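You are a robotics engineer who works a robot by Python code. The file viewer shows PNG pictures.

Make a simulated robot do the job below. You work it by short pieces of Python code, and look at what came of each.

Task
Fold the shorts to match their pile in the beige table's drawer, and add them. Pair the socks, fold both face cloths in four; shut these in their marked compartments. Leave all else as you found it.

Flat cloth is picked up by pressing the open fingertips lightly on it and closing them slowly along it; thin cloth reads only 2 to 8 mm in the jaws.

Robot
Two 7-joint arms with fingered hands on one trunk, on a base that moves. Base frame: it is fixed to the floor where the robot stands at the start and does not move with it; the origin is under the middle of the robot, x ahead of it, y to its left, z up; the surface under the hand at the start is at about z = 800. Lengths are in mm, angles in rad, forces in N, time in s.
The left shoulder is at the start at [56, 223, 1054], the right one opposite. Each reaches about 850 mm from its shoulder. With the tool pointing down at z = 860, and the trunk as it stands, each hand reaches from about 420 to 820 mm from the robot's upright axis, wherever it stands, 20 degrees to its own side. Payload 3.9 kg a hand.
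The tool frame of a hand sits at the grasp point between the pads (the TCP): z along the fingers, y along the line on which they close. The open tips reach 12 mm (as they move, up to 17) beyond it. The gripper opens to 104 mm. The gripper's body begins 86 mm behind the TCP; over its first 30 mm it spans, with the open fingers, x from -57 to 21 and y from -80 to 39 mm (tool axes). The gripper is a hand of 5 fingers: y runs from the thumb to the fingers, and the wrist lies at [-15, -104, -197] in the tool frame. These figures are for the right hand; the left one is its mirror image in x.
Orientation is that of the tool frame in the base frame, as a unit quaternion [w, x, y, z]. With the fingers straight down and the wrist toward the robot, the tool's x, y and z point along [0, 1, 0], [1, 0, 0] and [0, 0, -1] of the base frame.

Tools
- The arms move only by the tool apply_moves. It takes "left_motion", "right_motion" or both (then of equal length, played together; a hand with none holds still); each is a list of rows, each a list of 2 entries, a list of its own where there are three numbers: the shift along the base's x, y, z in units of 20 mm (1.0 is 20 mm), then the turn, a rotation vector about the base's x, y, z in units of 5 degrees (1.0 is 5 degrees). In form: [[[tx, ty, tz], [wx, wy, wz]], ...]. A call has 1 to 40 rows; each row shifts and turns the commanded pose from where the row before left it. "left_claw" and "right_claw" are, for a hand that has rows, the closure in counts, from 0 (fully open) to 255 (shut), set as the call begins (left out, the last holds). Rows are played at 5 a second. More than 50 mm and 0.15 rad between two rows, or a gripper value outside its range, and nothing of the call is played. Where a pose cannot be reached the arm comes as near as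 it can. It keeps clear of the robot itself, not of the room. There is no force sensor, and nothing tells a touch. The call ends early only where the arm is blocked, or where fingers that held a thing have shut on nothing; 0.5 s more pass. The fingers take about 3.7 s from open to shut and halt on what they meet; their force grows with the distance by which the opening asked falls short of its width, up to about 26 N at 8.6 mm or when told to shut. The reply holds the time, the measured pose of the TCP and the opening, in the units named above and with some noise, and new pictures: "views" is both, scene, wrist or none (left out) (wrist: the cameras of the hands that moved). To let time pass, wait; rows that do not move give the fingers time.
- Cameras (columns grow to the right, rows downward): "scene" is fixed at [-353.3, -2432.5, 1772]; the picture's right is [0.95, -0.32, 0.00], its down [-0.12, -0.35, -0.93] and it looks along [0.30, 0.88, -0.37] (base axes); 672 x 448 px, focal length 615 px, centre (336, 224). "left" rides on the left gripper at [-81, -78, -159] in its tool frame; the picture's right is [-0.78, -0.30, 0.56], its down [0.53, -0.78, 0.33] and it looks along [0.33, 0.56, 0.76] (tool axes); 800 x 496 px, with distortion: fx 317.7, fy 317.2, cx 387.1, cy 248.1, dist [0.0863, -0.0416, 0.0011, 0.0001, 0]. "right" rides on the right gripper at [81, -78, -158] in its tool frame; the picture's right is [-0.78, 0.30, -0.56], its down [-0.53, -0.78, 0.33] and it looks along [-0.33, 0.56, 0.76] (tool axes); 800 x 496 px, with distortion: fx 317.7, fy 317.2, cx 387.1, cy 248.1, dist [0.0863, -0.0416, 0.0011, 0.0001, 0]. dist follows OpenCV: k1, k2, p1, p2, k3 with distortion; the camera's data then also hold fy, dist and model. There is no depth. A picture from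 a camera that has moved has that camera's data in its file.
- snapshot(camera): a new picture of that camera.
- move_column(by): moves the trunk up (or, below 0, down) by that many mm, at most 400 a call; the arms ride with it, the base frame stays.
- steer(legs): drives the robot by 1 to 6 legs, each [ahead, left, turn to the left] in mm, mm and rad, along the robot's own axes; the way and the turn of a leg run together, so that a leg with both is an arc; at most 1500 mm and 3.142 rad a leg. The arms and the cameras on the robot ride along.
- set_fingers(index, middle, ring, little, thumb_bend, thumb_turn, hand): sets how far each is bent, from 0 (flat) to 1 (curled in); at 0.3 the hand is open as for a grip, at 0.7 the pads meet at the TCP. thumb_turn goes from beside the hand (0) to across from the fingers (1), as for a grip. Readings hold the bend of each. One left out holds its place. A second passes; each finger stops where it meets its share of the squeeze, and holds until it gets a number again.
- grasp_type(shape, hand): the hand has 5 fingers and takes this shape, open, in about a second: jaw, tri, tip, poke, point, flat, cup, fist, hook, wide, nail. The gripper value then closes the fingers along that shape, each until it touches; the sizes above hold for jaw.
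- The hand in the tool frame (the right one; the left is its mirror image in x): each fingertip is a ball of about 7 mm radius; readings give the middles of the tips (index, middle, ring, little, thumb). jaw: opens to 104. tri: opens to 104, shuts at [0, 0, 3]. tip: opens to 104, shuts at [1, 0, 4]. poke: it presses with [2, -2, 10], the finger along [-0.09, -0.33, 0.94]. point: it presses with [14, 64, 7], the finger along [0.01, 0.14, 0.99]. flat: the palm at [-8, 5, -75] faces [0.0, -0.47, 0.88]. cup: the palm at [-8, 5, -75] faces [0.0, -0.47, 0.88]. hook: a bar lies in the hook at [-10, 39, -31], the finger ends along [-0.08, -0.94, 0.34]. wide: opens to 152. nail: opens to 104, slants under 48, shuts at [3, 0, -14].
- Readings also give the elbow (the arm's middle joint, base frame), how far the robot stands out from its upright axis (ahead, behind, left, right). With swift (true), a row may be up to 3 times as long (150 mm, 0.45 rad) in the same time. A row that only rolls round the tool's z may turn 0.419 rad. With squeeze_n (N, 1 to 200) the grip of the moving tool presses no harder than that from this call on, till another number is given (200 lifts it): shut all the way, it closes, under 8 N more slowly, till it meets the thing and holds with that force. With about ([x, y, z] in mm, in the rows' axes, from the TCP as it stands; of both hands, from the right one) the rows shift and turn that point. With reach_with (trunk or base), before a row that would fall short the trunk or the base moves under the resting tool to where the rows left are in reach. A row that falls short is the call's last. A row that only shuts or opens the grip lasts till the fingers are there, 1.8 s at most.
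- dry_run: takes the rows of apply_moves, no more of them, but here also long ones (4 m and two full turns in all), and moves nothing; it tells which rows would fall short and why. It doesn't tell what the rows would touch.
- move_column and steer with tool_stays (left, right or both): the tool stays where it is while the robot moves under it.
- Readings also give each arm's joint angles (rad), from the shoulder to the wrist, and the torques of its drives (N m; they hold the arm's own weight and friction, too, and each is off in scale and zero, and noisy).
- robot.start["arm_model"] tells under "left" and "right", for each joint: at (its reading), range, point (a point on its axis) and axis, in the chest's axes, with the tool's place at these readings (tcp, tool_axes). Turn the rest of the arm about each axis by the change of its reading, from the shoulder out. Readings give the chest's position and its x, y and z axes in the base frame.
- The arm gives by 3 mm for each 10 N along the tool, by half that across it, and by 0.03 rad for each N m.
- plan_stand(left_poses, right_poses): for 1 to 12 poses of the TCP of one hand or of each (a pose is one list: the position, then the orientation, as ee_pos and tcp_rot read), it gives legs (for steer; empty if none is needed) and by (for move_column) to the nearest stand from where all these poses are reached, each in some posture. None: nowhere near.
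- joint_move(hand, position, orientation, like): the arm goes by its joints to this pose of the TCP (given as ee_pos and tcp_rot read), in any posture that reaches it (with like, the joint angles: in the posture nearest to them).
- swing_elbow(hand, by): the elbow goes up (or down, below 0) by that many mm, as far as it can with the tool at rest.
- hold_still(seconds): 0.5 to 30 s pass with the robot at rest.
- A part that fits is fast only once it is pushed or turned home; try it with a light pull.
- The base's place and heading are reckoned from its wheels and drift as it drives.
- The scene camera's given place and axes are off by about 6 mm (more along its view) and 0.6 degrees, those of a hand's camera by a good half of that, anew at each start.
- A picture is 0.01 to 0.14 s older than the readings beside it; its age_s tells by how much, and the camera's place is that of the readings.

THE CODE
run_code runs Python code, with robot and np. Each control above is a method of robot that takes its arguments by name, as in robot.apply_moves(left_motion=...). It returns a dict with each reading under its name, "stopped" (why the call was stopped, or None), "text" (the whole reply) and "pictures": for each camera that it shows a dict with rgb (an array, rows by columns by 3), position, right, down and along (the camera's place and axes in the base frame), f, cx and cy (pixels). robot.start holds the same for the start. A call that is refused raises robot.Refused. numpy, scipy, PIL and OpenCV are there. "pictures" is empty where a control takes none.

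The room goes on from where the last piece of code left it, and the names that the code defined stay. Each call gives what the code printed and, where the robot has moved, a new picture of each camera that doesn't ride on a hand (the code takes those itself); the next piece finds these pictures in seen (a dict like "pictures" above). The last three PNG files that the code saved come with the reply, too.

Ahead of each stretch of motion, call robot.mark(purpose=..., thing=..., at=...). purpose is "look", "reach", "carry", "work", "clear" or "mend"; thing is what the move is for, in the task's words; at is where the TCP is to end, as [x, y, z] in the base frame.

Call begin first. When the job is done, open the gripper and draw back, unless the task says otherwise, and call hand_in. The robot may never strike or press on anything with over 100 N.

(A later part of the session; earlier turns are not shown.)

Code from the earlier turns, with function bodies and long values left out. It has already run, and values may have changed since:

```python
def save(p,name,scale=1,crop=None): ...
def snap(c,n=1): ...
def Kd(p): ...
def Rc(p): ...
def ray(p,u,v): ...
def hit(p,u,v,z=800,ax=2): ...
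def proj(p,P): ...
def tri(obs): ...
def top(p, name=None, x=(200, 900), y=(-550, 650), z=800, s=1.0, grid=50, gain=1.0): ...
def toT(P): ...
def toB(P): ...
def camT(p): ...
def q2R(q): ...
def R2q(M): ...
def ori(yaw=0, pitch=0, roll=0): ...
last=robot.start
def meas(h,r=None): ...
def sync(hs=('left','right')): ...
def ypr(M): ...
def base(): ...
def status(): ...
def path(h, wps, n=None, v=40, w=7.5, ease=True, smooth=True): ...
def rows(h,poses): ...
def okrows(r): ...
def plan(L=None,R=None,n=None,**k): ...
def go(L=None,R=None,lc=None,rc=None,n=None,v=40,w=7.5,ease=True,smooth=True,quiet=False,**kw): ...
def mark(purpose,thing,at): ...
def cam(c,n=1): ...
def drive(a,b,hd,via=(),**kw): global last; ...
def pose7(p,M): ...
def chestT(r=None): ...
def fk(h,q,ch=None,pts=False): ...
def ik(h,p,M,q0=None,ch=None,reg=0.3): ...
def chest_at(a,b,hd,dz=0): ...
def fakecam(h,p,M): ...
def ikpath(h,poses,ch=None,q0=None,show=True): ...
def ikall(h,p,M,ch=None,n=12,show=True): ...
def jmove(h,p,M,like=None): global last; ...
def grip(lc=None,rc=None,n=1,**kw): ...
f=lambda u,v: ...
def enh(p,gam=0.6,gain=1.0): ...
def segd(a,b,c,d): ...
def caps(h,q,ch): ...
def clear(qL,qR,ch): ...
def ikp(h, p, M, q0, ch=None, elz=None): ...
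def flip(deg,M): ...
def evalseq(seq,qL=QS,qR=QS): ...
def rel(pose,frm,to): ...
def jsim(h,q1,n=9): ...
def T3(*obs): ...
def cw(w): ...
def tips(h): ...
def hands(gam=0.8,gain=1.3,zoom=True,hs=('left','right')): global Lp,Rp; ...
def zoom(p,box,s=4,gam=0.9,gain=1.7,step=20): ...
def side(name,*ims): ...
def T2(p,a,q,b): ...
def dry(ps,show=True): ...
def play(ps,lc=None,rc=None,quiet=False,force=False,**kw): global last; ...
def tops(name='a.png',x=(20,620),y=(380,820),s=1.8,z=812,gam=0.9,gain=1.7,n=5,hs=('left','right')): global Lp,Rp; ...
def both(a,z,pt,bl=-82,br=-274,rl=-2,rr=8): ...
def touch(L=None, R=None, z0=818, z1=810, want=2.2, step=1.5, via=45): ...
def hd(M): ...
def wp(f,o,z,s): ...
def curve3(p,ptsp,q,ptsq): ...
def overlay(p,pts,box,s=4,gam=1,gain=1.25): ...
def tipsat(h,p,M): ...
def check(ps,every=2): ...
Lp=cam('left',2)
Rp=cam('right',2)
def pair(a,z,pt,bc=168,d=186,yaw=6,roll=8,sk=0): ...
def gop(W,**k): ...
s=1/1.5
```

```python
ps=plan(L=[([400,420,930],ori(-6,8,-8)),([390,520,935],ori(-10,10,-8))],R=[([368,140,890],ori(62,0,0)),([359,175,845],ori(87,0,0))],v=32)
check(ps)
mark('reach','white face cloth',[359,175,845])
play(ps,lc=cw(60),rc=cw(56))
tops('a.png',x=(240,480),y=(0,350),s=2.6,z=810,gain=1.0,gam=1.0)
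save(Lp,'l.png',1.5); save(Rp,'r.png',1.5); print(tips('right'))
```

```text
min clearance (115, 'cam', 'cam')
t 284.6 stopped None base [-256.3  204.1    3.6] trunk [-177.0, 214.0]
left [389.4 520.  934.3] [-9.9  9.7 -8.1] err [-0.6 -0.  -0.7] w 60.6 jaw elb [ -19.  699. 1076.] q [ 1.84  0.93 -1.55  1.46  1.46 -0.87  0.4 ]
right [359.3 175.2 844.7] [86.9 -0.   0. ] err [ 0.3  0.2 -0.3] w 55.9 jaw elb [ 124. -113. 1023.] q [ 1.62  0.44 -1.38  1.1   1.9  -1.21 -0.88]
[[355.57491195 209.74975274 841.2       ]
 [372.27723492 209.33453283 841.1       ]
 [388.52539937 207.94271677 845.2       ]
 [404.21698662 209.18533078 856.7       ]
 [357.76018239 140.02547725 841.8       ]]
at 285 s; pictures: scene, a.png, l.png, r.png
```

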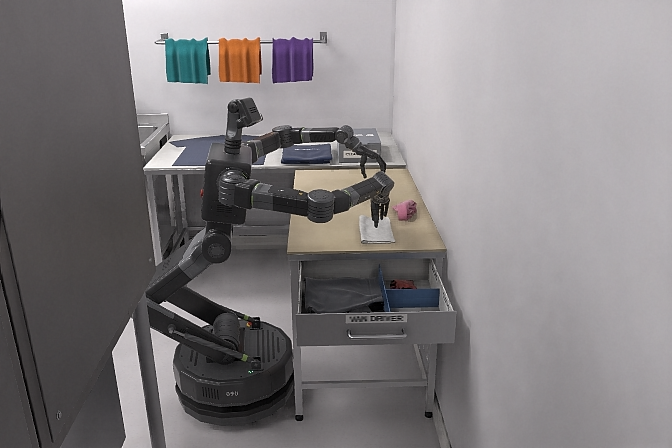

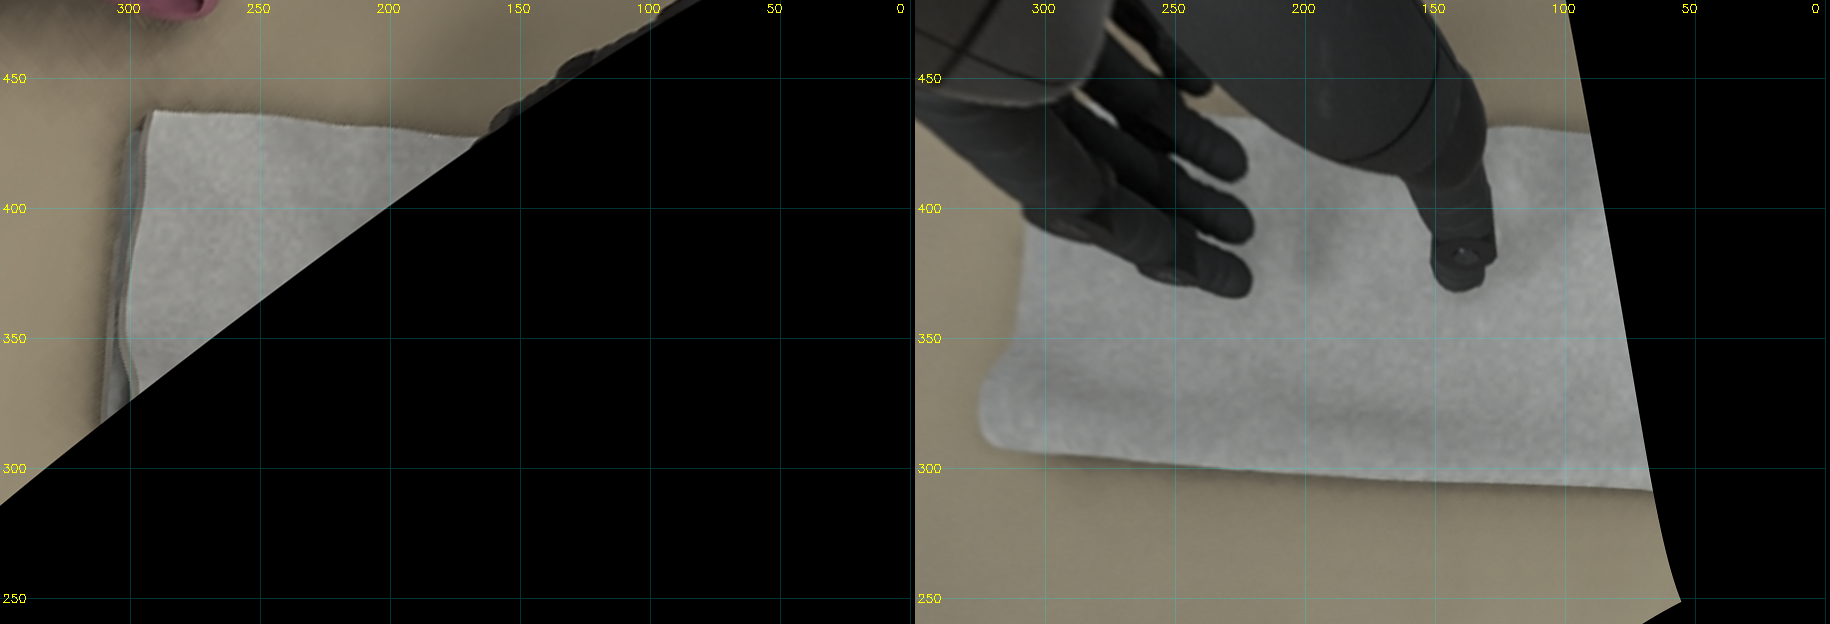

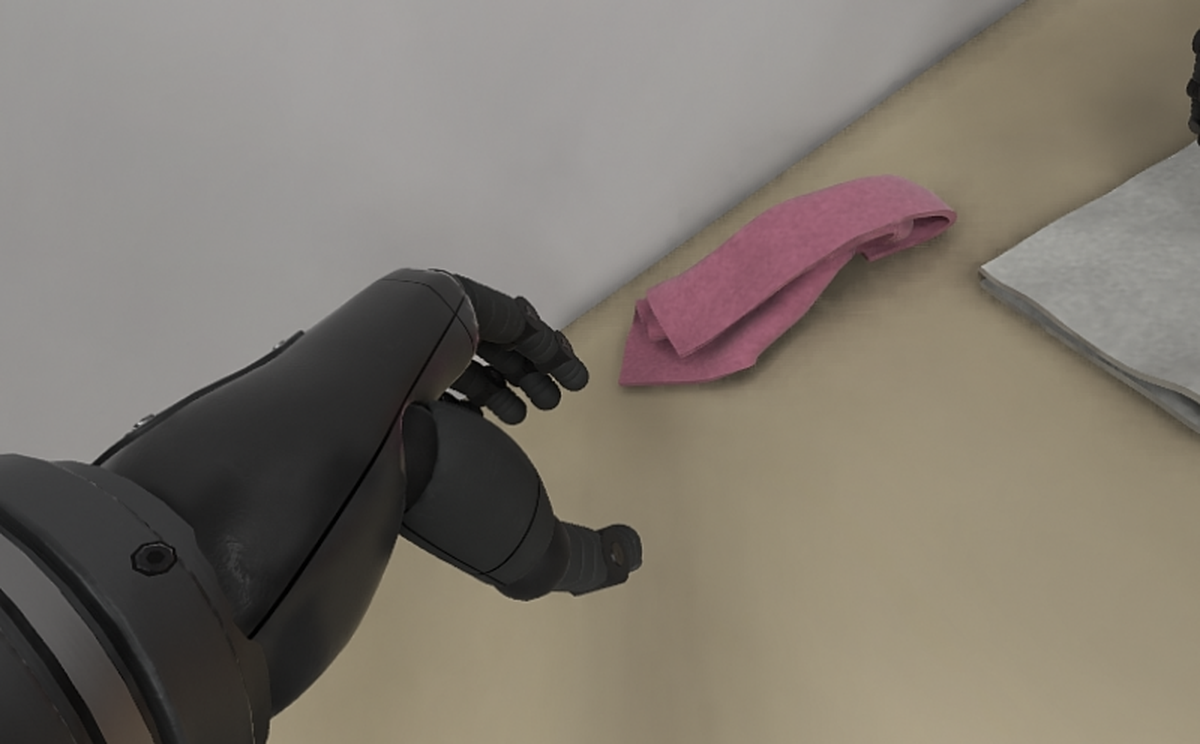

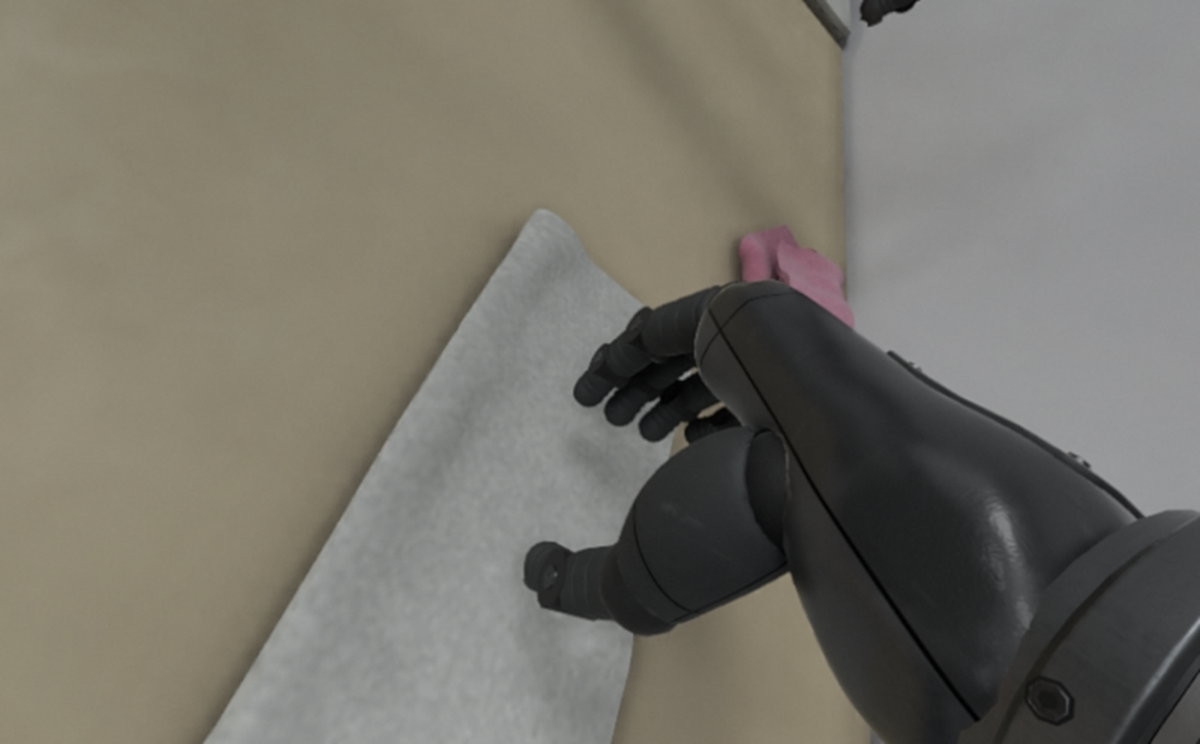

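```python
PK1=Lp
mark('reach','white face cloth',[360,175,813])
touch(R=((360,175),ori(87,0,0)),z0=818,z1=810.5,via=0)
mark('work','white face cloth',[360,175,813])
grip(rc=255,n=11)
Rp=cam('right',2); save(Rp,'r.png',1.5); print(tips('right'))
S=cam('scene',3); save(S,'s.png',5,(300,160,460,270))
```

```text
{'right': (813.5, np.float64(0.9), np.float64(3.6))}
t 291.1 stopped None base [-256.3  204.1    3.6] trunk [-177.0, 214.0]
left [389.6 519.9 934.5] [-9.9  9.7 -8.1] err [-0.4 -0.1 -0.5] w 60.6 jaw elb [ -17.  698. 1076.] q [ 1.84  0.93 -1.55  1.45  1.46 -0.86  0.4 ]
right [360.3 177.1 818.3] [87.   0.2 -0.1] err [0.3 2.1 4.8] w 0.0 jaw elb [ 124. -110. 1012.] q [ 1.59  0.43 -1.41  1.08  1.9  -1.16 -0.92]
[[353.47030138 182.04204115 813.51046746]
 [374.80724072 180.30891536 814.53579398]
 [388.26818448 175.48174187 816.83609595]
 [403.23203514 176.63474448 830.56394205]
 [360.81761188 161.9232861  814.13714406]]
at 291 s; pictures: scene, r.png, s.png
```

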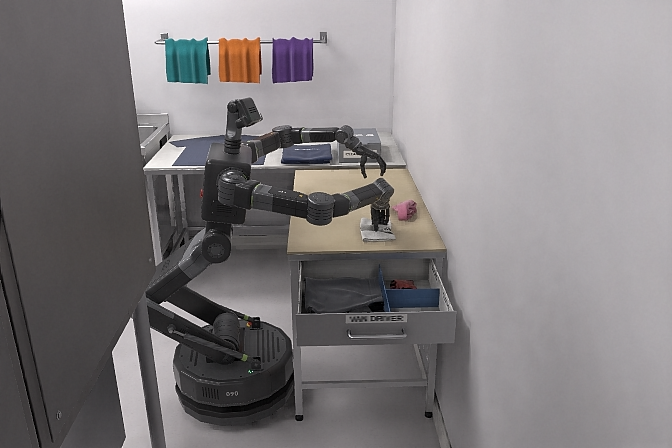

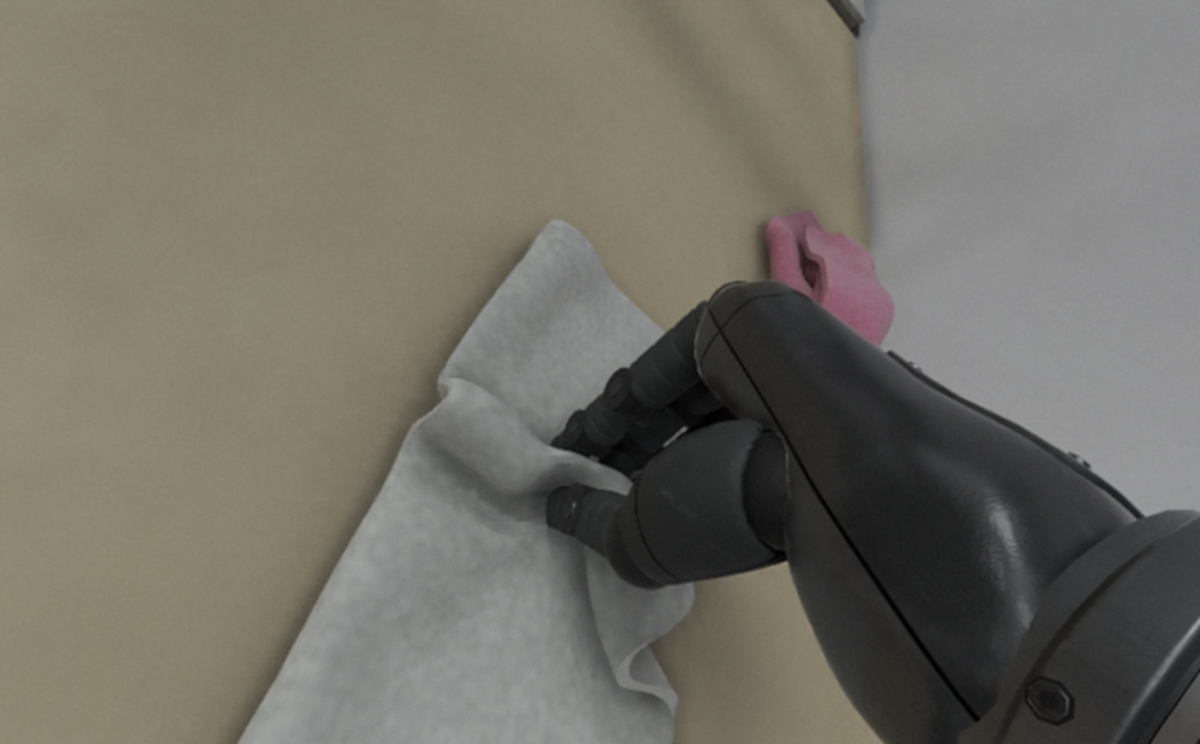

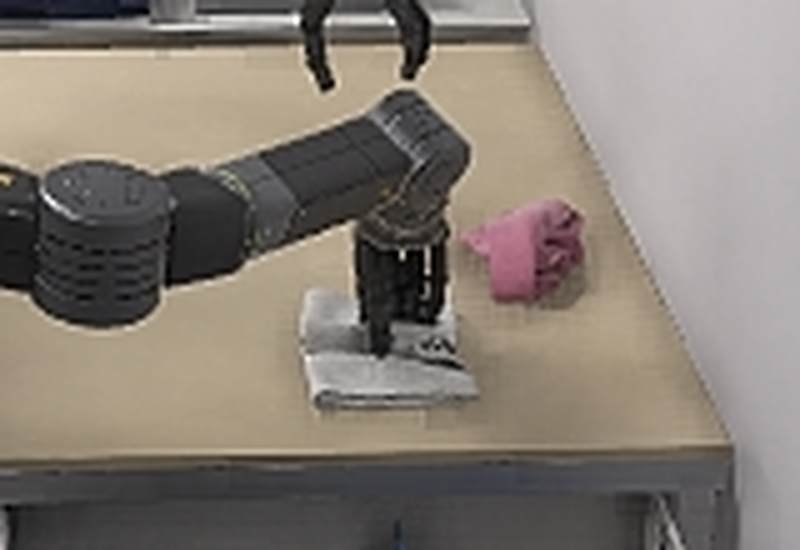

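```python
mark('work','white face cloth',[360,175,945])
go(R=[([360,175,945],ori(87,0,0))],v=18)
hands(gam=1,gain=1,zoom=False); print(tips('right'))
S=cam('scene',3); save(S,'s.png',5,(300,160,460,270))
```

```text
t 293.3 stopped None base [-256.3  204.1    3.6] trunk [-177.0, 214.0]
left [390.  520.  934.3] [-9.9  9.7 -8.1] err [ 0.  -0.  -0.7] w 60.6 jaw elb [ -18.  698. 1076.] q [ 1.84  0.93 -1.55  1.45  1.46 -0.87  0.4 ]
right [360.5 175.  945.2] [86.9 -0.   0.1] err [0.5 0.  0.2] w 0.0 jaw elb [ 128. -104. 1075.] q [ 1.79  0.41 -1.35  1.05  1.96 -1.36 -0.82]
[[353.63712542 180.00210526 940.41245995]
 [374.97410697 178.23139268 941.37047643]
 [388.28515452 174.29769948 944.64493378]
 [403.44793323 174.57207796 957.31477428]
 [360.94715725 159.87184804 941.10251714]]
at 295 s; pictures: scene, l.png, r.png, s.png
```

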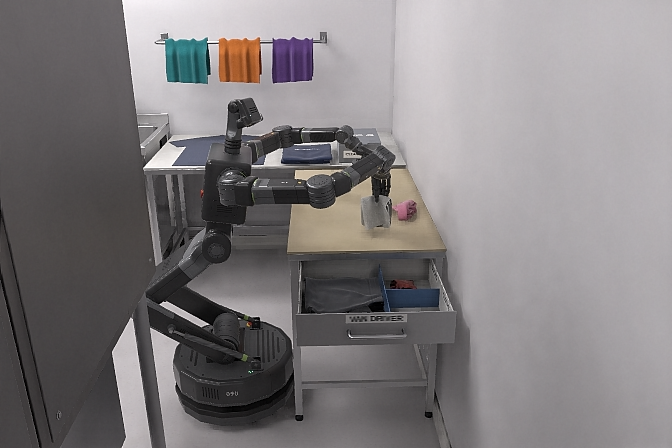

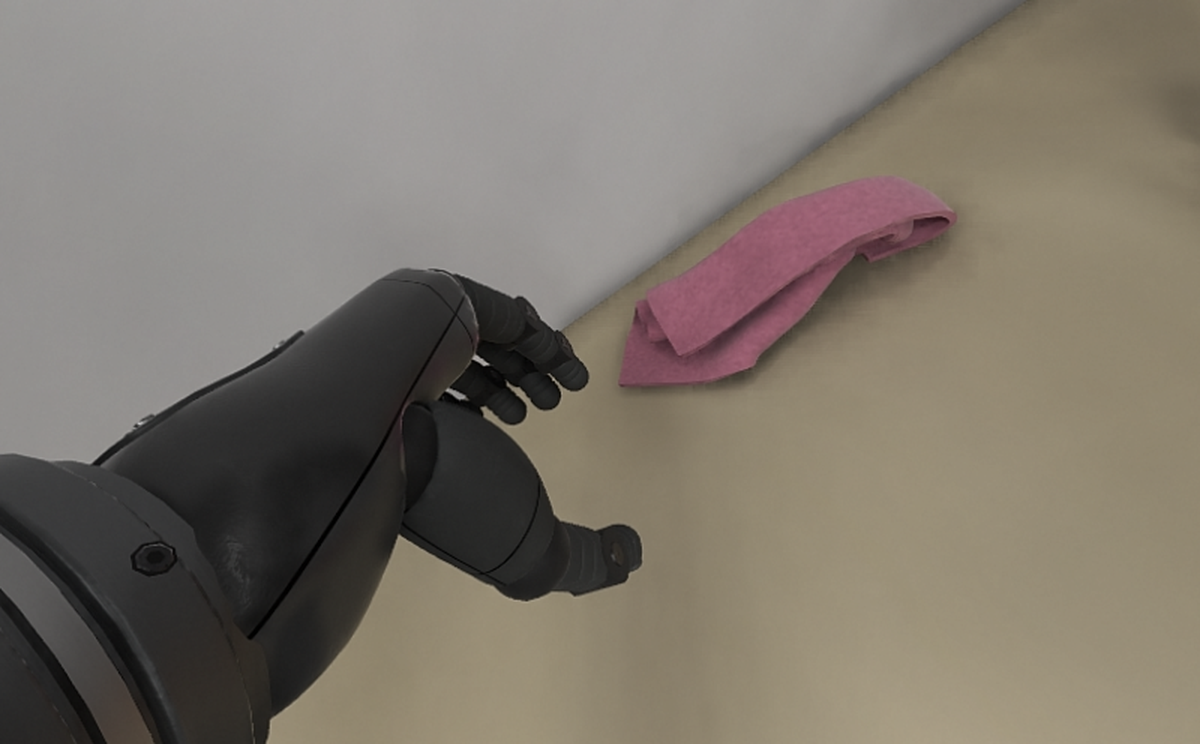

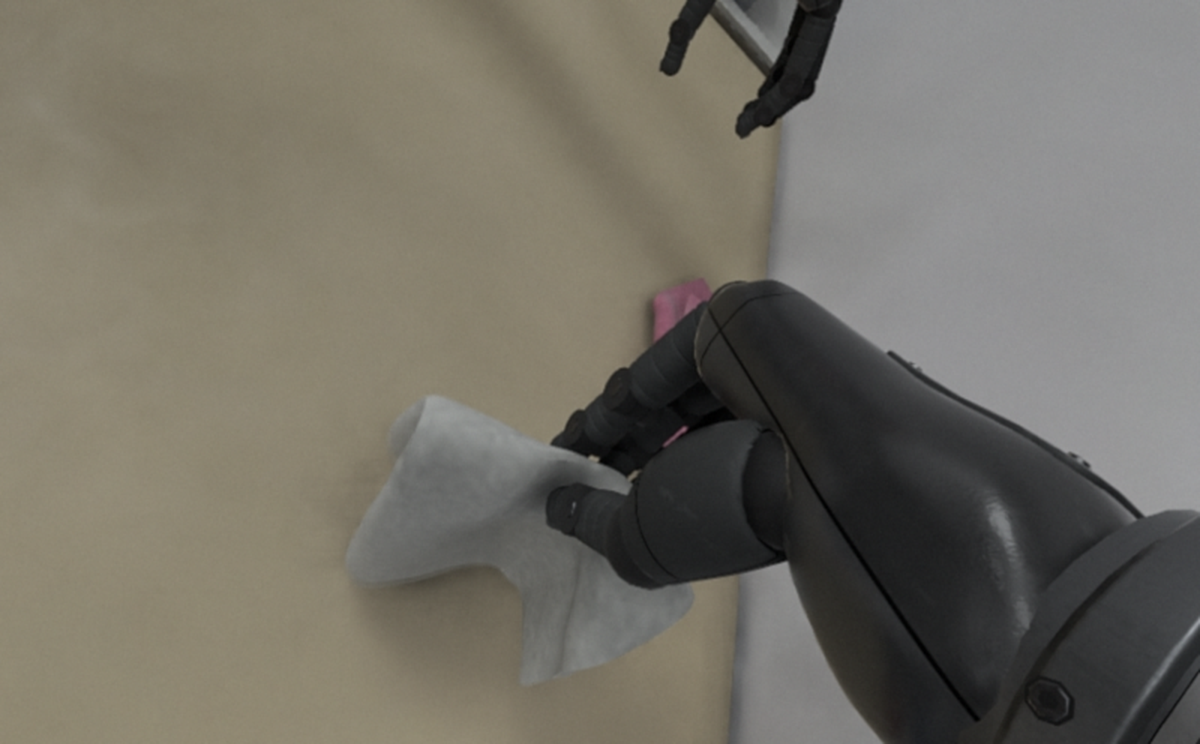

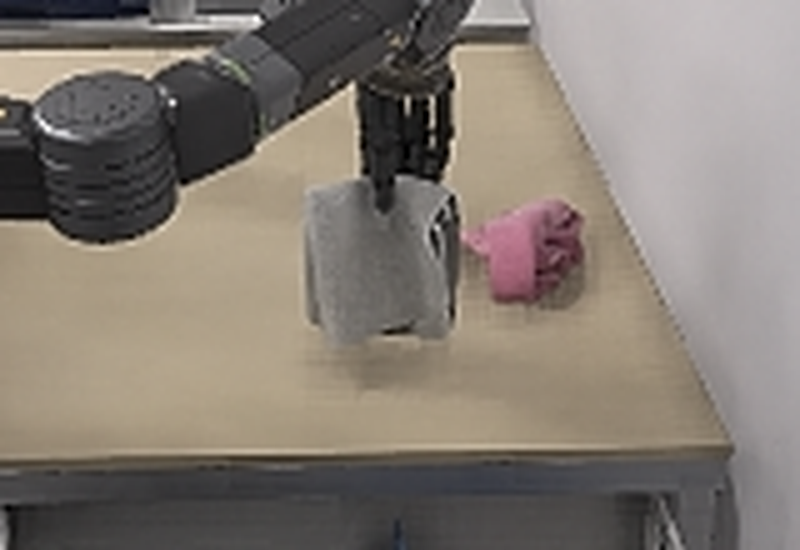

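```python
ps=plan(R=[([385,40,945],ori(60,5,0)),([425,-140,925],ori(25,15,2)),([455,-272,890],ori(0,28,3))],v=34)
q=np.array(last['right_joint angles']);ch=chestT()
for p,M in ps['right'][::2]:
    q,e=ik('right',p,M,q,ch,reg=2); print(p.round(),round(e,1),q.round(2),fk('right',q,ch,True)[2][3].round())
mark('carry','white face cloth',[455,-272,890])
play(ps)
Rp=cam('right',3); save(enh(Rp,0.9,1.2),'r.png',1.5)
top(enh(Rp,0.9,1.2),'a.png',x=(280,640),y=(-450,-50),z=735,s=2.2)
S=cam('scene',4); save(S,'s.png',6,(330,210,470,330))
```

```text
[363. 158. 945.] 0.0 [ 1.78  0.47 -1.34  1.09  1.95 -1.33 -0.78] [ 124. -119. 1072.]
[374.  96. 945.] 0.0 [ 1.77  0.65 -1.34  1.21  1.91 -1.24 -0.65] [  99. -172. 1067.]
[386.  34. 945.] 0.0 [ 1.75  0.79 -1.34  1.27  1.87 -1.15 -0.53] [  72. -212. 1063.]
[399. -28. 941.] 0.0 [ 1.73  0.93 -1.34  1.31  1.82 -1.04 -0.43] [  43. -244. 1057.]
[413. -89. 933.] 0.0 [ 1.7   1.03 -1.35  1.31  1.77 -0.92 -0.33] [  18. -266. 1051.]
[ 427. -150.  923.] 0.0 [ 1.66  1.11 -1.36  1.29  1.71 -0.79 -0.22] [  -3. -281. 1046.]
[ 441. -210.  909.] 0.0 [ 1.6   1.18 -1.38  1.28  1.6  -0.6  -0.08] [ -23. -293. 1039.]
[ 453. -262.  893.] 0.0 [ 1.54  1.2  -1.4   1.24  1.43 -0.42  0.14] [ -32. -297. 1032.]
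t 299.1 stopped None base [-256.3  204.1    3.6] trunk [-177.0, 214.0]
left [390.  518.3 934.7] [-9.9  9.7 -7.9] err [-0.  -1.7 -0.3] w 60.6 jaw elb [ -17.  698. 1076.] q [ 1.84  0.93 -1.55  1.45  1.46 -0.86  0.4 ]
right [ 455.  -273.3  889.2] [ 0.3 28.   3. ] err [ 0.  -1.3 -0.8] w 0.0 jaw elb [ -35. -301. 1032.] q [ 1.56  1.21 -1.44  1.24  1.38 -0.38  0.21]
at 300 s; pictures: scene, r.png, a.png, s.png
```

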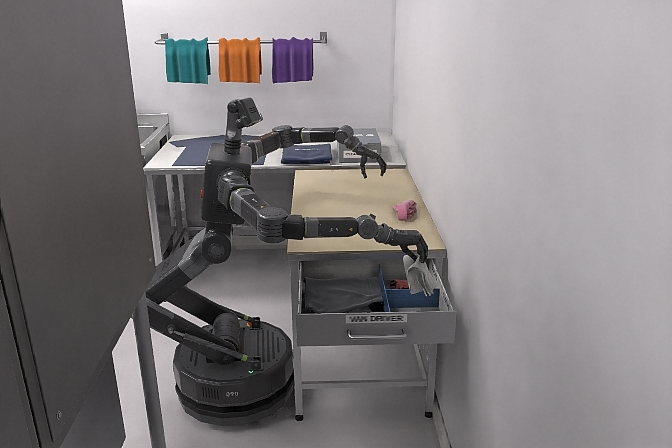

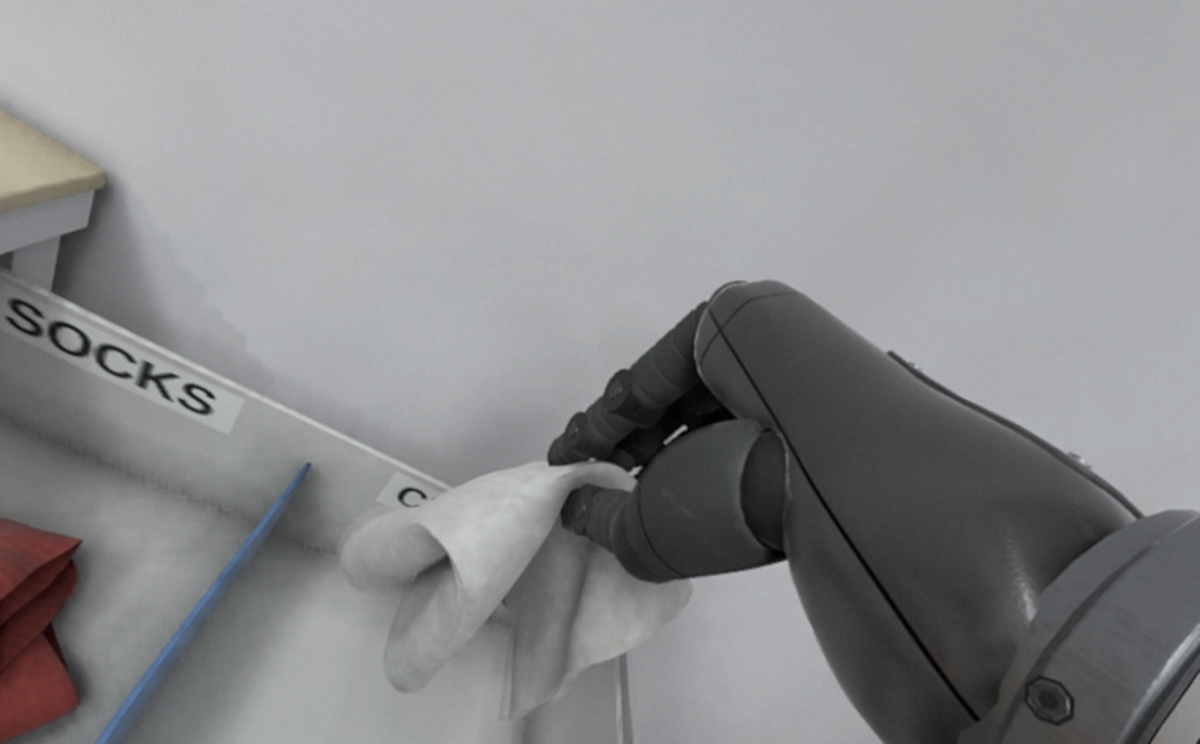

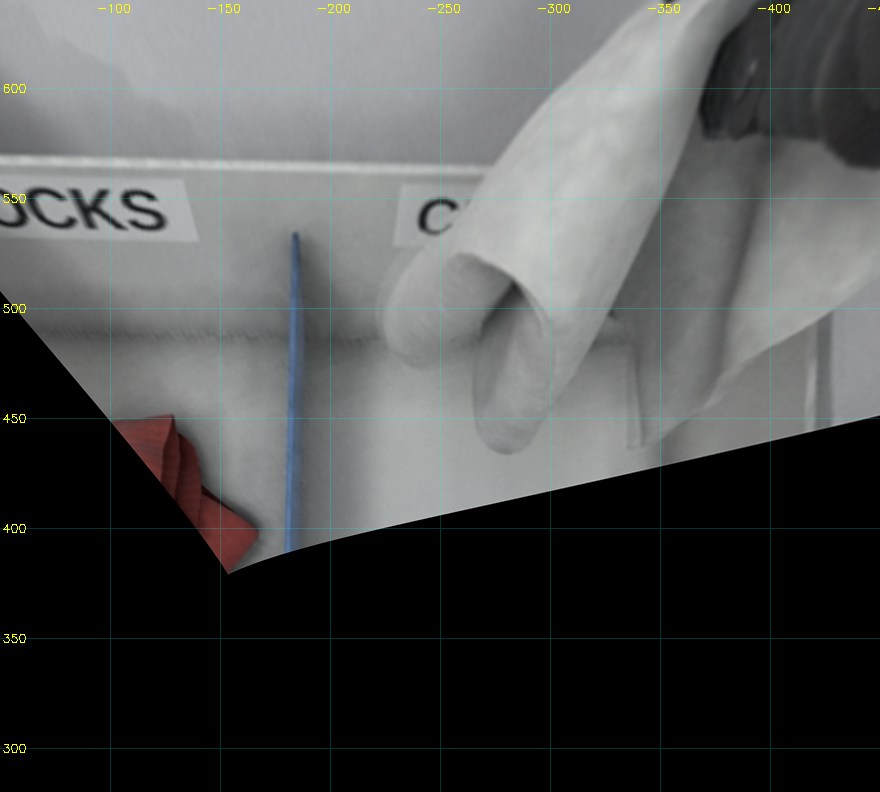

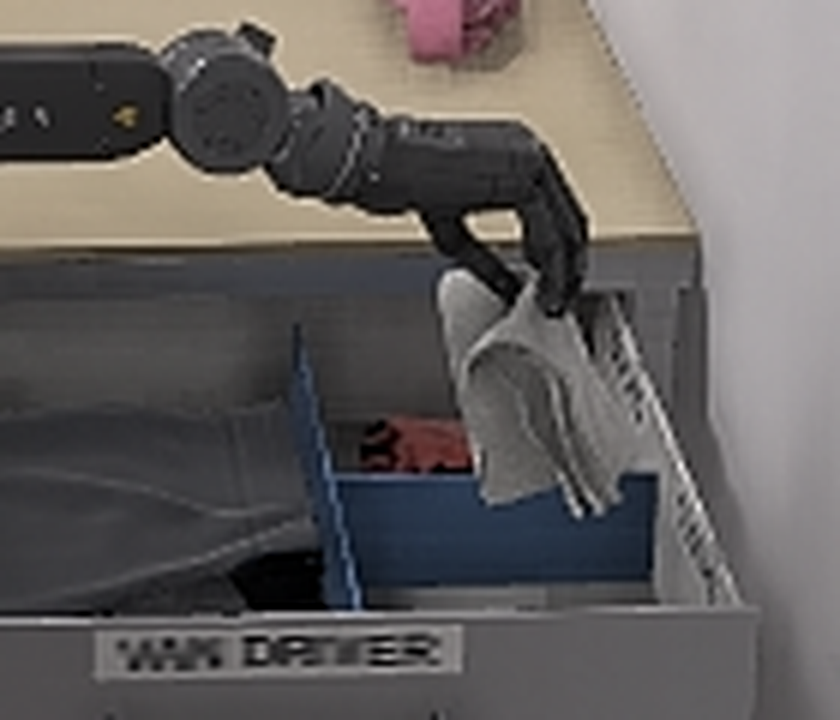

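```python
mark('carry','white face cloth',[465,-286,795])
go(R=[([465,-286,795],ori(0,3,3))],v=22)
Rp=cam('right',3); save(enh(Rp,0.9,1.2),'r.png',1.5)
top(enh(Rp,0.9,1.2),'a.png',x=(280,640),y=(-450,-50),z=735,s=2.2)
S=cam('scene',4); save(S,'s.png',6,(330,210,470,330))
print([ (k,last[k]) for k in last if 'right' in k and ('bend' in k or 'finger' in k)])
```

```text
t 302.5 stopped None base [-256.3  204.1    3.6] trunk [-177.0, 214.0]
left [390.  518.6 934.6] [-9.9  9.7 -7.9] err [ 0.  -1.4 -0.4] w 60.6 jaw elb [ -18.  698. 1076.] q [ 1.84  0.93 -1.55  1.45  1.46 -0.87  0.4 ]
right [ 465.  -285.6  795.4] [0.2 2.8 3. ] err [0.  0.4 0.4] w 0.0 jaw elb [  58. -226. 1014.] q [ 1.55  0.84 -1.38  0.57  1.7  -0.83 -0.3 ]
[('right_bend', [0.7, 0.69, 0.71, 0.72, 0.69, 1.0]), ('right_fingertips', [[7.2, 2.0, 3.3], [-14.7, 4.9, 5.7], [-28.1, 1.5, 0.9], [-42.9, 1.9, -12.2], [-6.0, -14.0, 3.4]])]
at 304 s; pictures: scene, r.png, a.png, s.png
```

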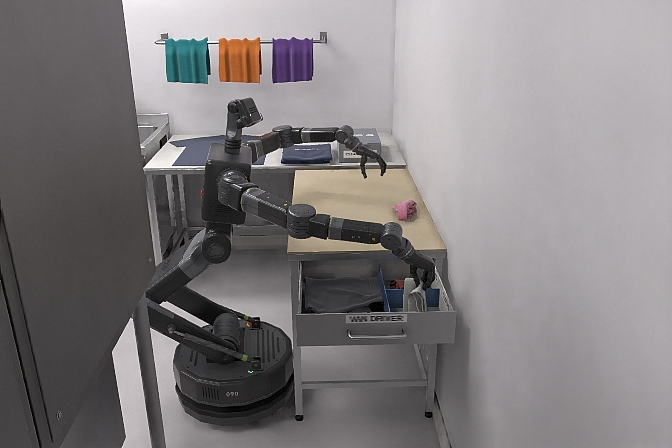

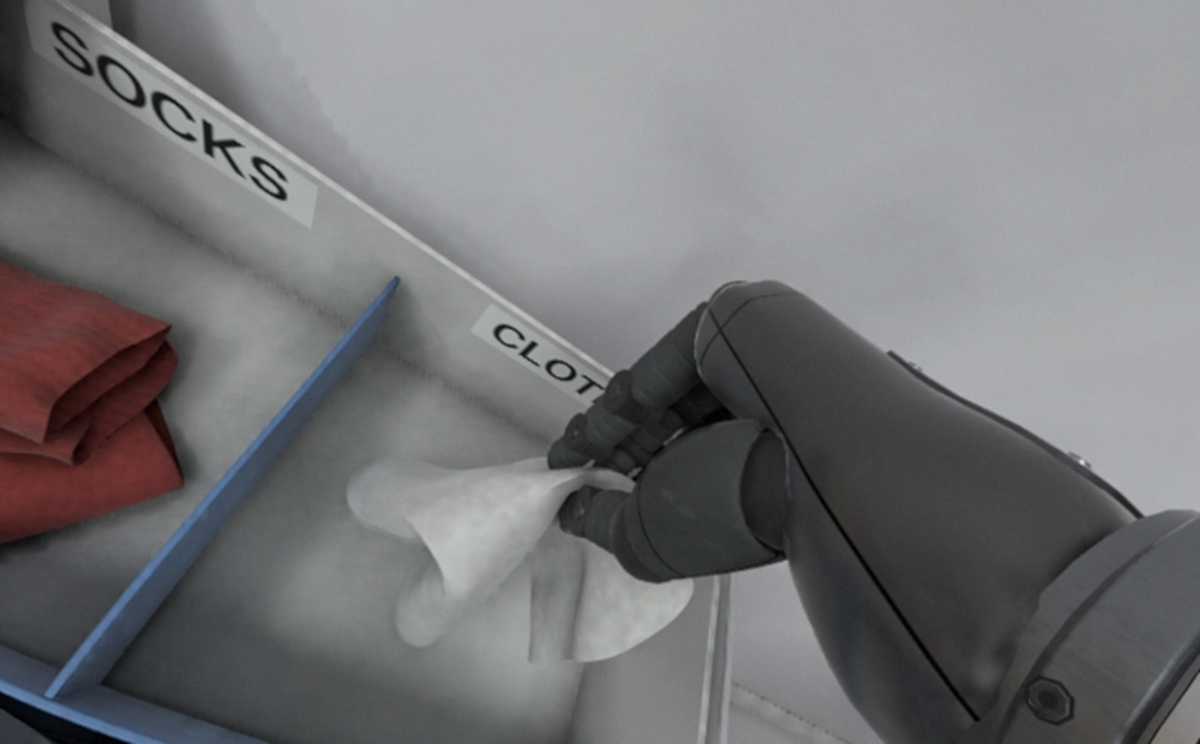

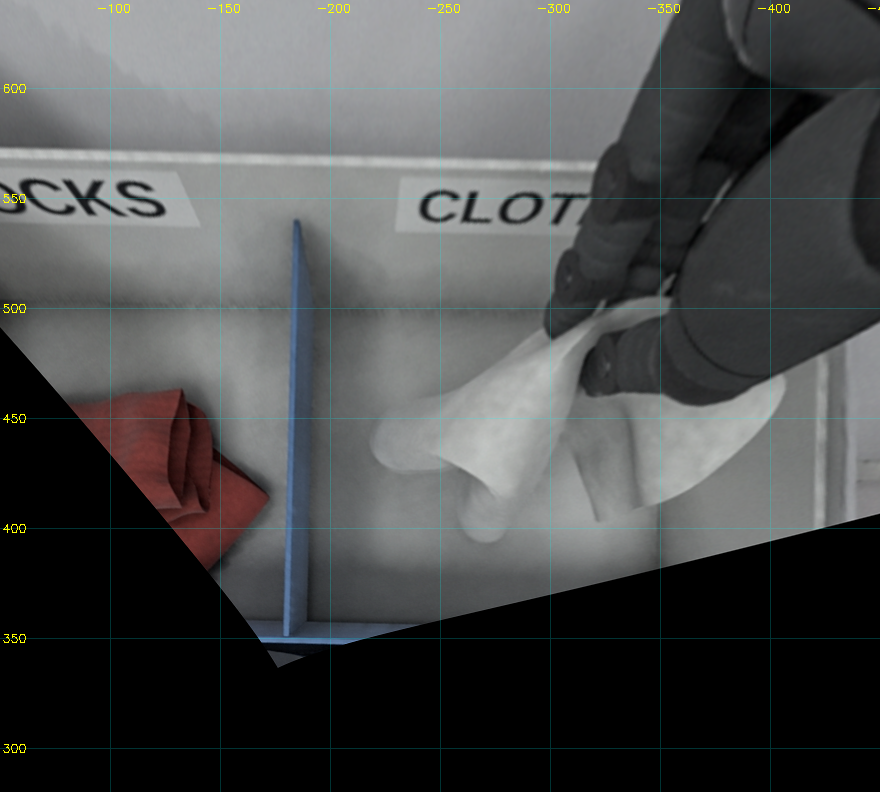

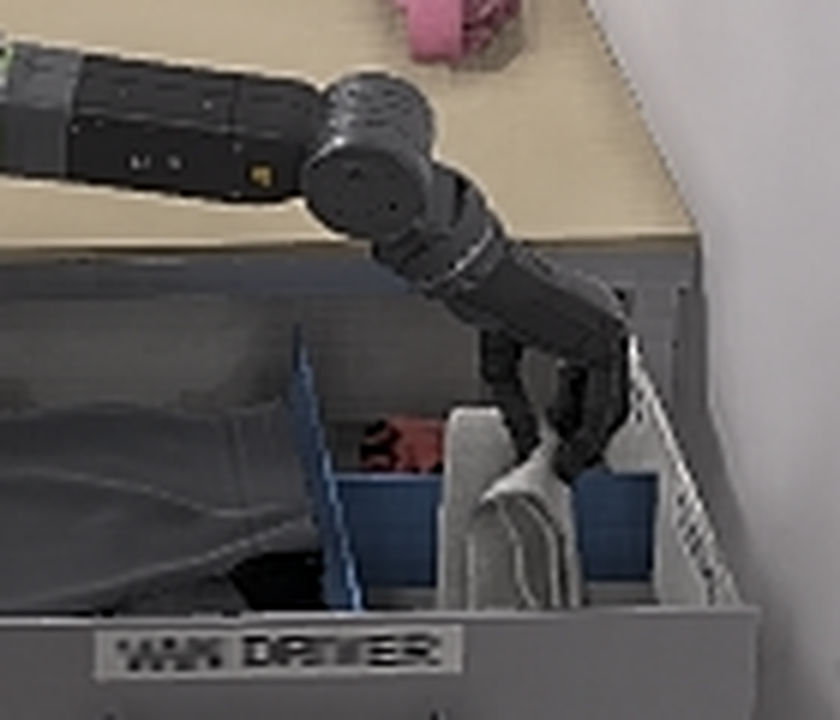

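```python
ch=chest_at(-207,236,10)
q=np.array(last['right_joint angles'])
for p,M in [([465,-286,795],ori(0,3,3)),([415,-283,775],ori(0,0,3)),([460,-283,745],ori(0,-8,3)),([490,-283,705],ori(0,-5,3)),([500,-283,700],ori(0,0,3))]:
    q,e=ik('right',np.array(p,float),M,q,ch,reg=2); print(p,round(e,1),q.round(2),fk('right',q,ch,True)[2][3].round())
print([l for l in last['text'].split('\n') if 'stands out' in l or 'ahead' in l])
```

```text
[465, -286, 795] 0.0 [ 1.45  1.25 -1.39  0.94  1.75 -0.77 -0.22] [  57. -248. 1024.]
[415, -283, 775] 0.0 [ 1.4   1.39 -1.44  1.16  1.72 -0.73 -0.11] [  16. -269. 1031.]
[460, -283, 745] 0.1 [ 1.44  1.07 -1.42  0.64  1.79 -0.93 -0.34] [ 102. -212. 1006.]
[490, -283, 705] 2.3 [ 1.4   0.8  -1.3   0.14  1.9  -0.89 -0.67] [ 153. -146.  979.]
[500, -283, 700] 0.0 [ 1.36  0.8  -1.25  0.15  1.96 -0.82 -0.73] [ 150. -147.  972.]
['stands out: [730.0, 420.0, 540.0, 600.0]']
at 304 s; pictures: none, as the robot has not moved
```

```python
mark('carry','white face cloth',[465,-286,795])
drive(-203,233,16,tool_stays='right')
Rp=cam('right',3); save(enh(Rp,0.9,1.2),'r.png',1.5)
top(enh(Rp,0.9,1.2),'a.png',x=(280,640),y=(-450,-50),z=735,s=2.2)
S=cam('scene',4); save(S,'s.png',2)
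```

```text
t 306.6 stopped None base [-198.   242.3   16.7] trunk [-178.0, 214.0]
left [359.8 683.3 934.7] [ 3.   9.7 -8. ] err [0. 0. 0.] w 60.6 jaw elb [ -77.  768. 1076.] q [ 1.84  0.93 -1.55  1.45  1.47 -0.86  0.4 ]
right [ 469.1 -279.3  795.2] [0.5 2.9 2.9] err [0. 0. 0.] w 0.0 jaw elb [  58. -255. 1038.] q [ 1.39  1.46 -1.4   1.08  1.78 -0.72 -0.18]
at 308 s; pictures: scene, r.png, a.png, s.png
```

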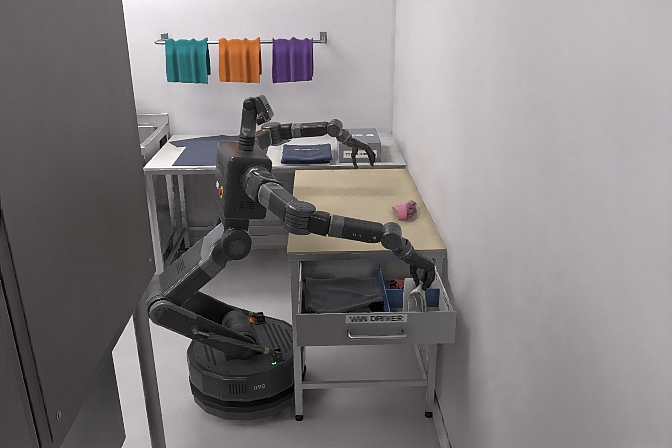

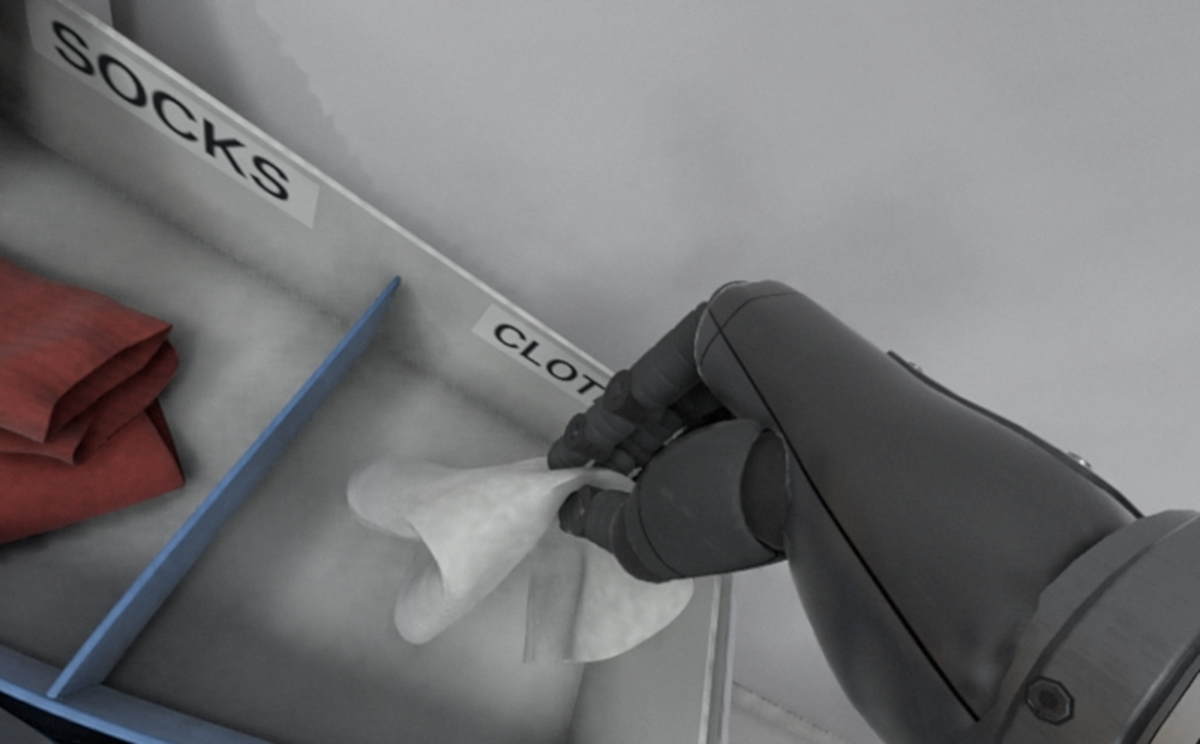

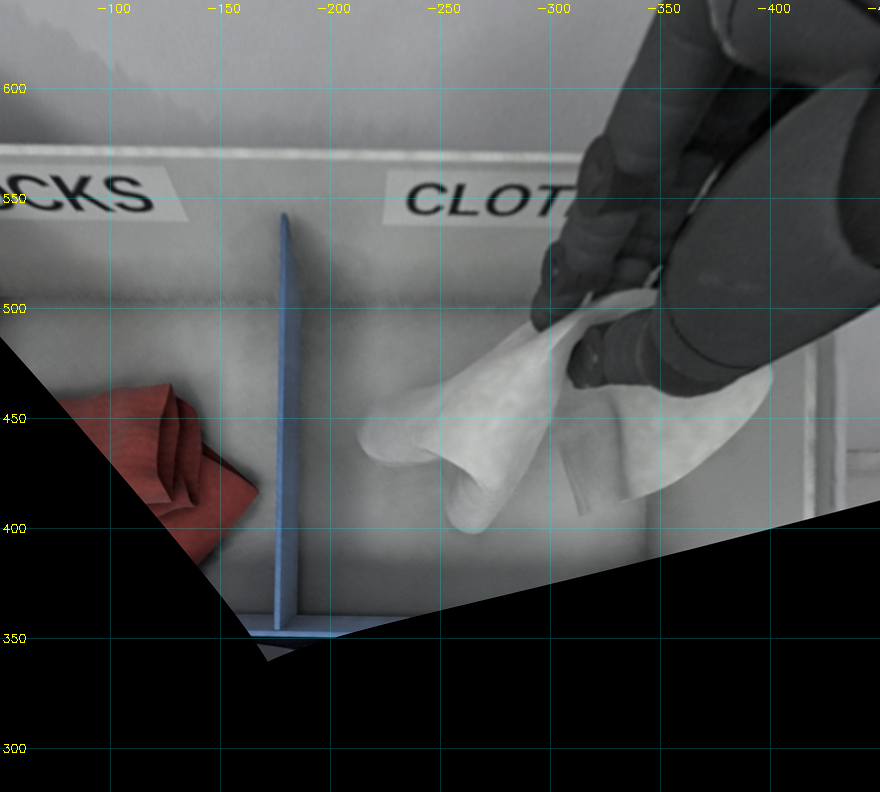

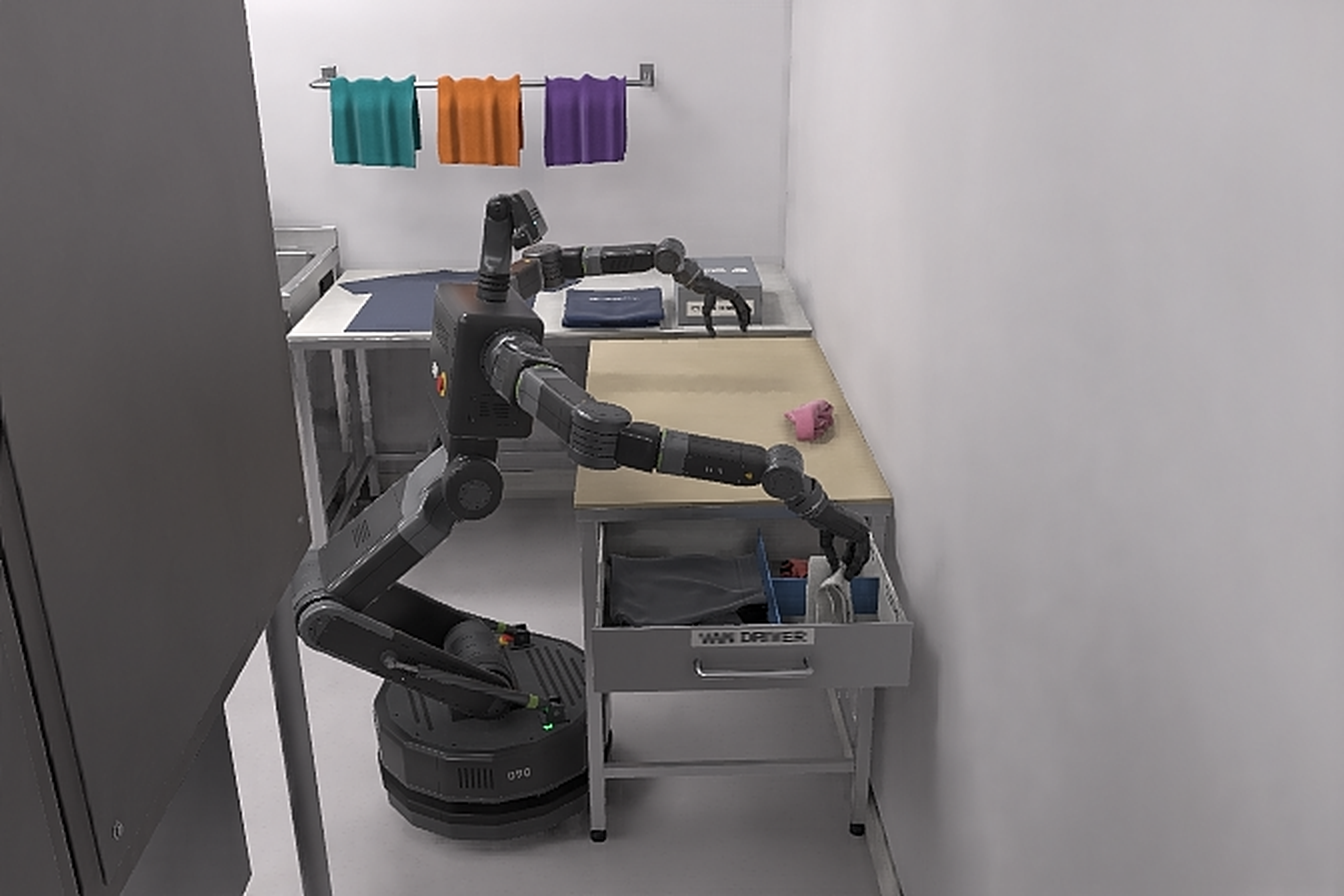

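```python
mark('carry','white face cloth',[486,-280,708])
go(R=[([425,-280,785],ori(0,-8,3)),([420,-280,766],ori(0,-12,3)),([448,-280,745],ori(0,-14,3)),([472,-280,725],ori(0,-10,3)),([486,-280,708],ori(0,-6,3))],v=14)
Rp=cam('right',3); save(enh(Rp,0.9,1.2),'r.png',1.5)
top(enh(Rp,0.9,1.2),'a.png',x=(330,580),y=(-420,-150),z=675,s=3)
S=cam('scene',4); save(S,'s.png',6,(330,210,470,330))
```

```text
t 311.5 stopped None base [-198.1  242.3   16.7] trunk [-178.0, 214.0]
left [359.7 683.  934.7] [ 3.   9.7 -8. ] err [-0.  -0.3  0. ] w 60.6 jaw elb [ -77.  768. 1076.] q [ 1.84  0.93 -1.55  1.45  1.46 -0.86  0.4 ]
right [ 486.8 -280.   708.2] [ 0.1 -6.1  3. ] err [ 0.8 -0.   0.2] w 0.0 jaw elb [ 127. -203.  991.] q [ 1.26  1.16 -1.31  0.61  1.87 -0.83 -0.4 ]
at 311 s; pictures: scene, r.png, a.png, s.png
```

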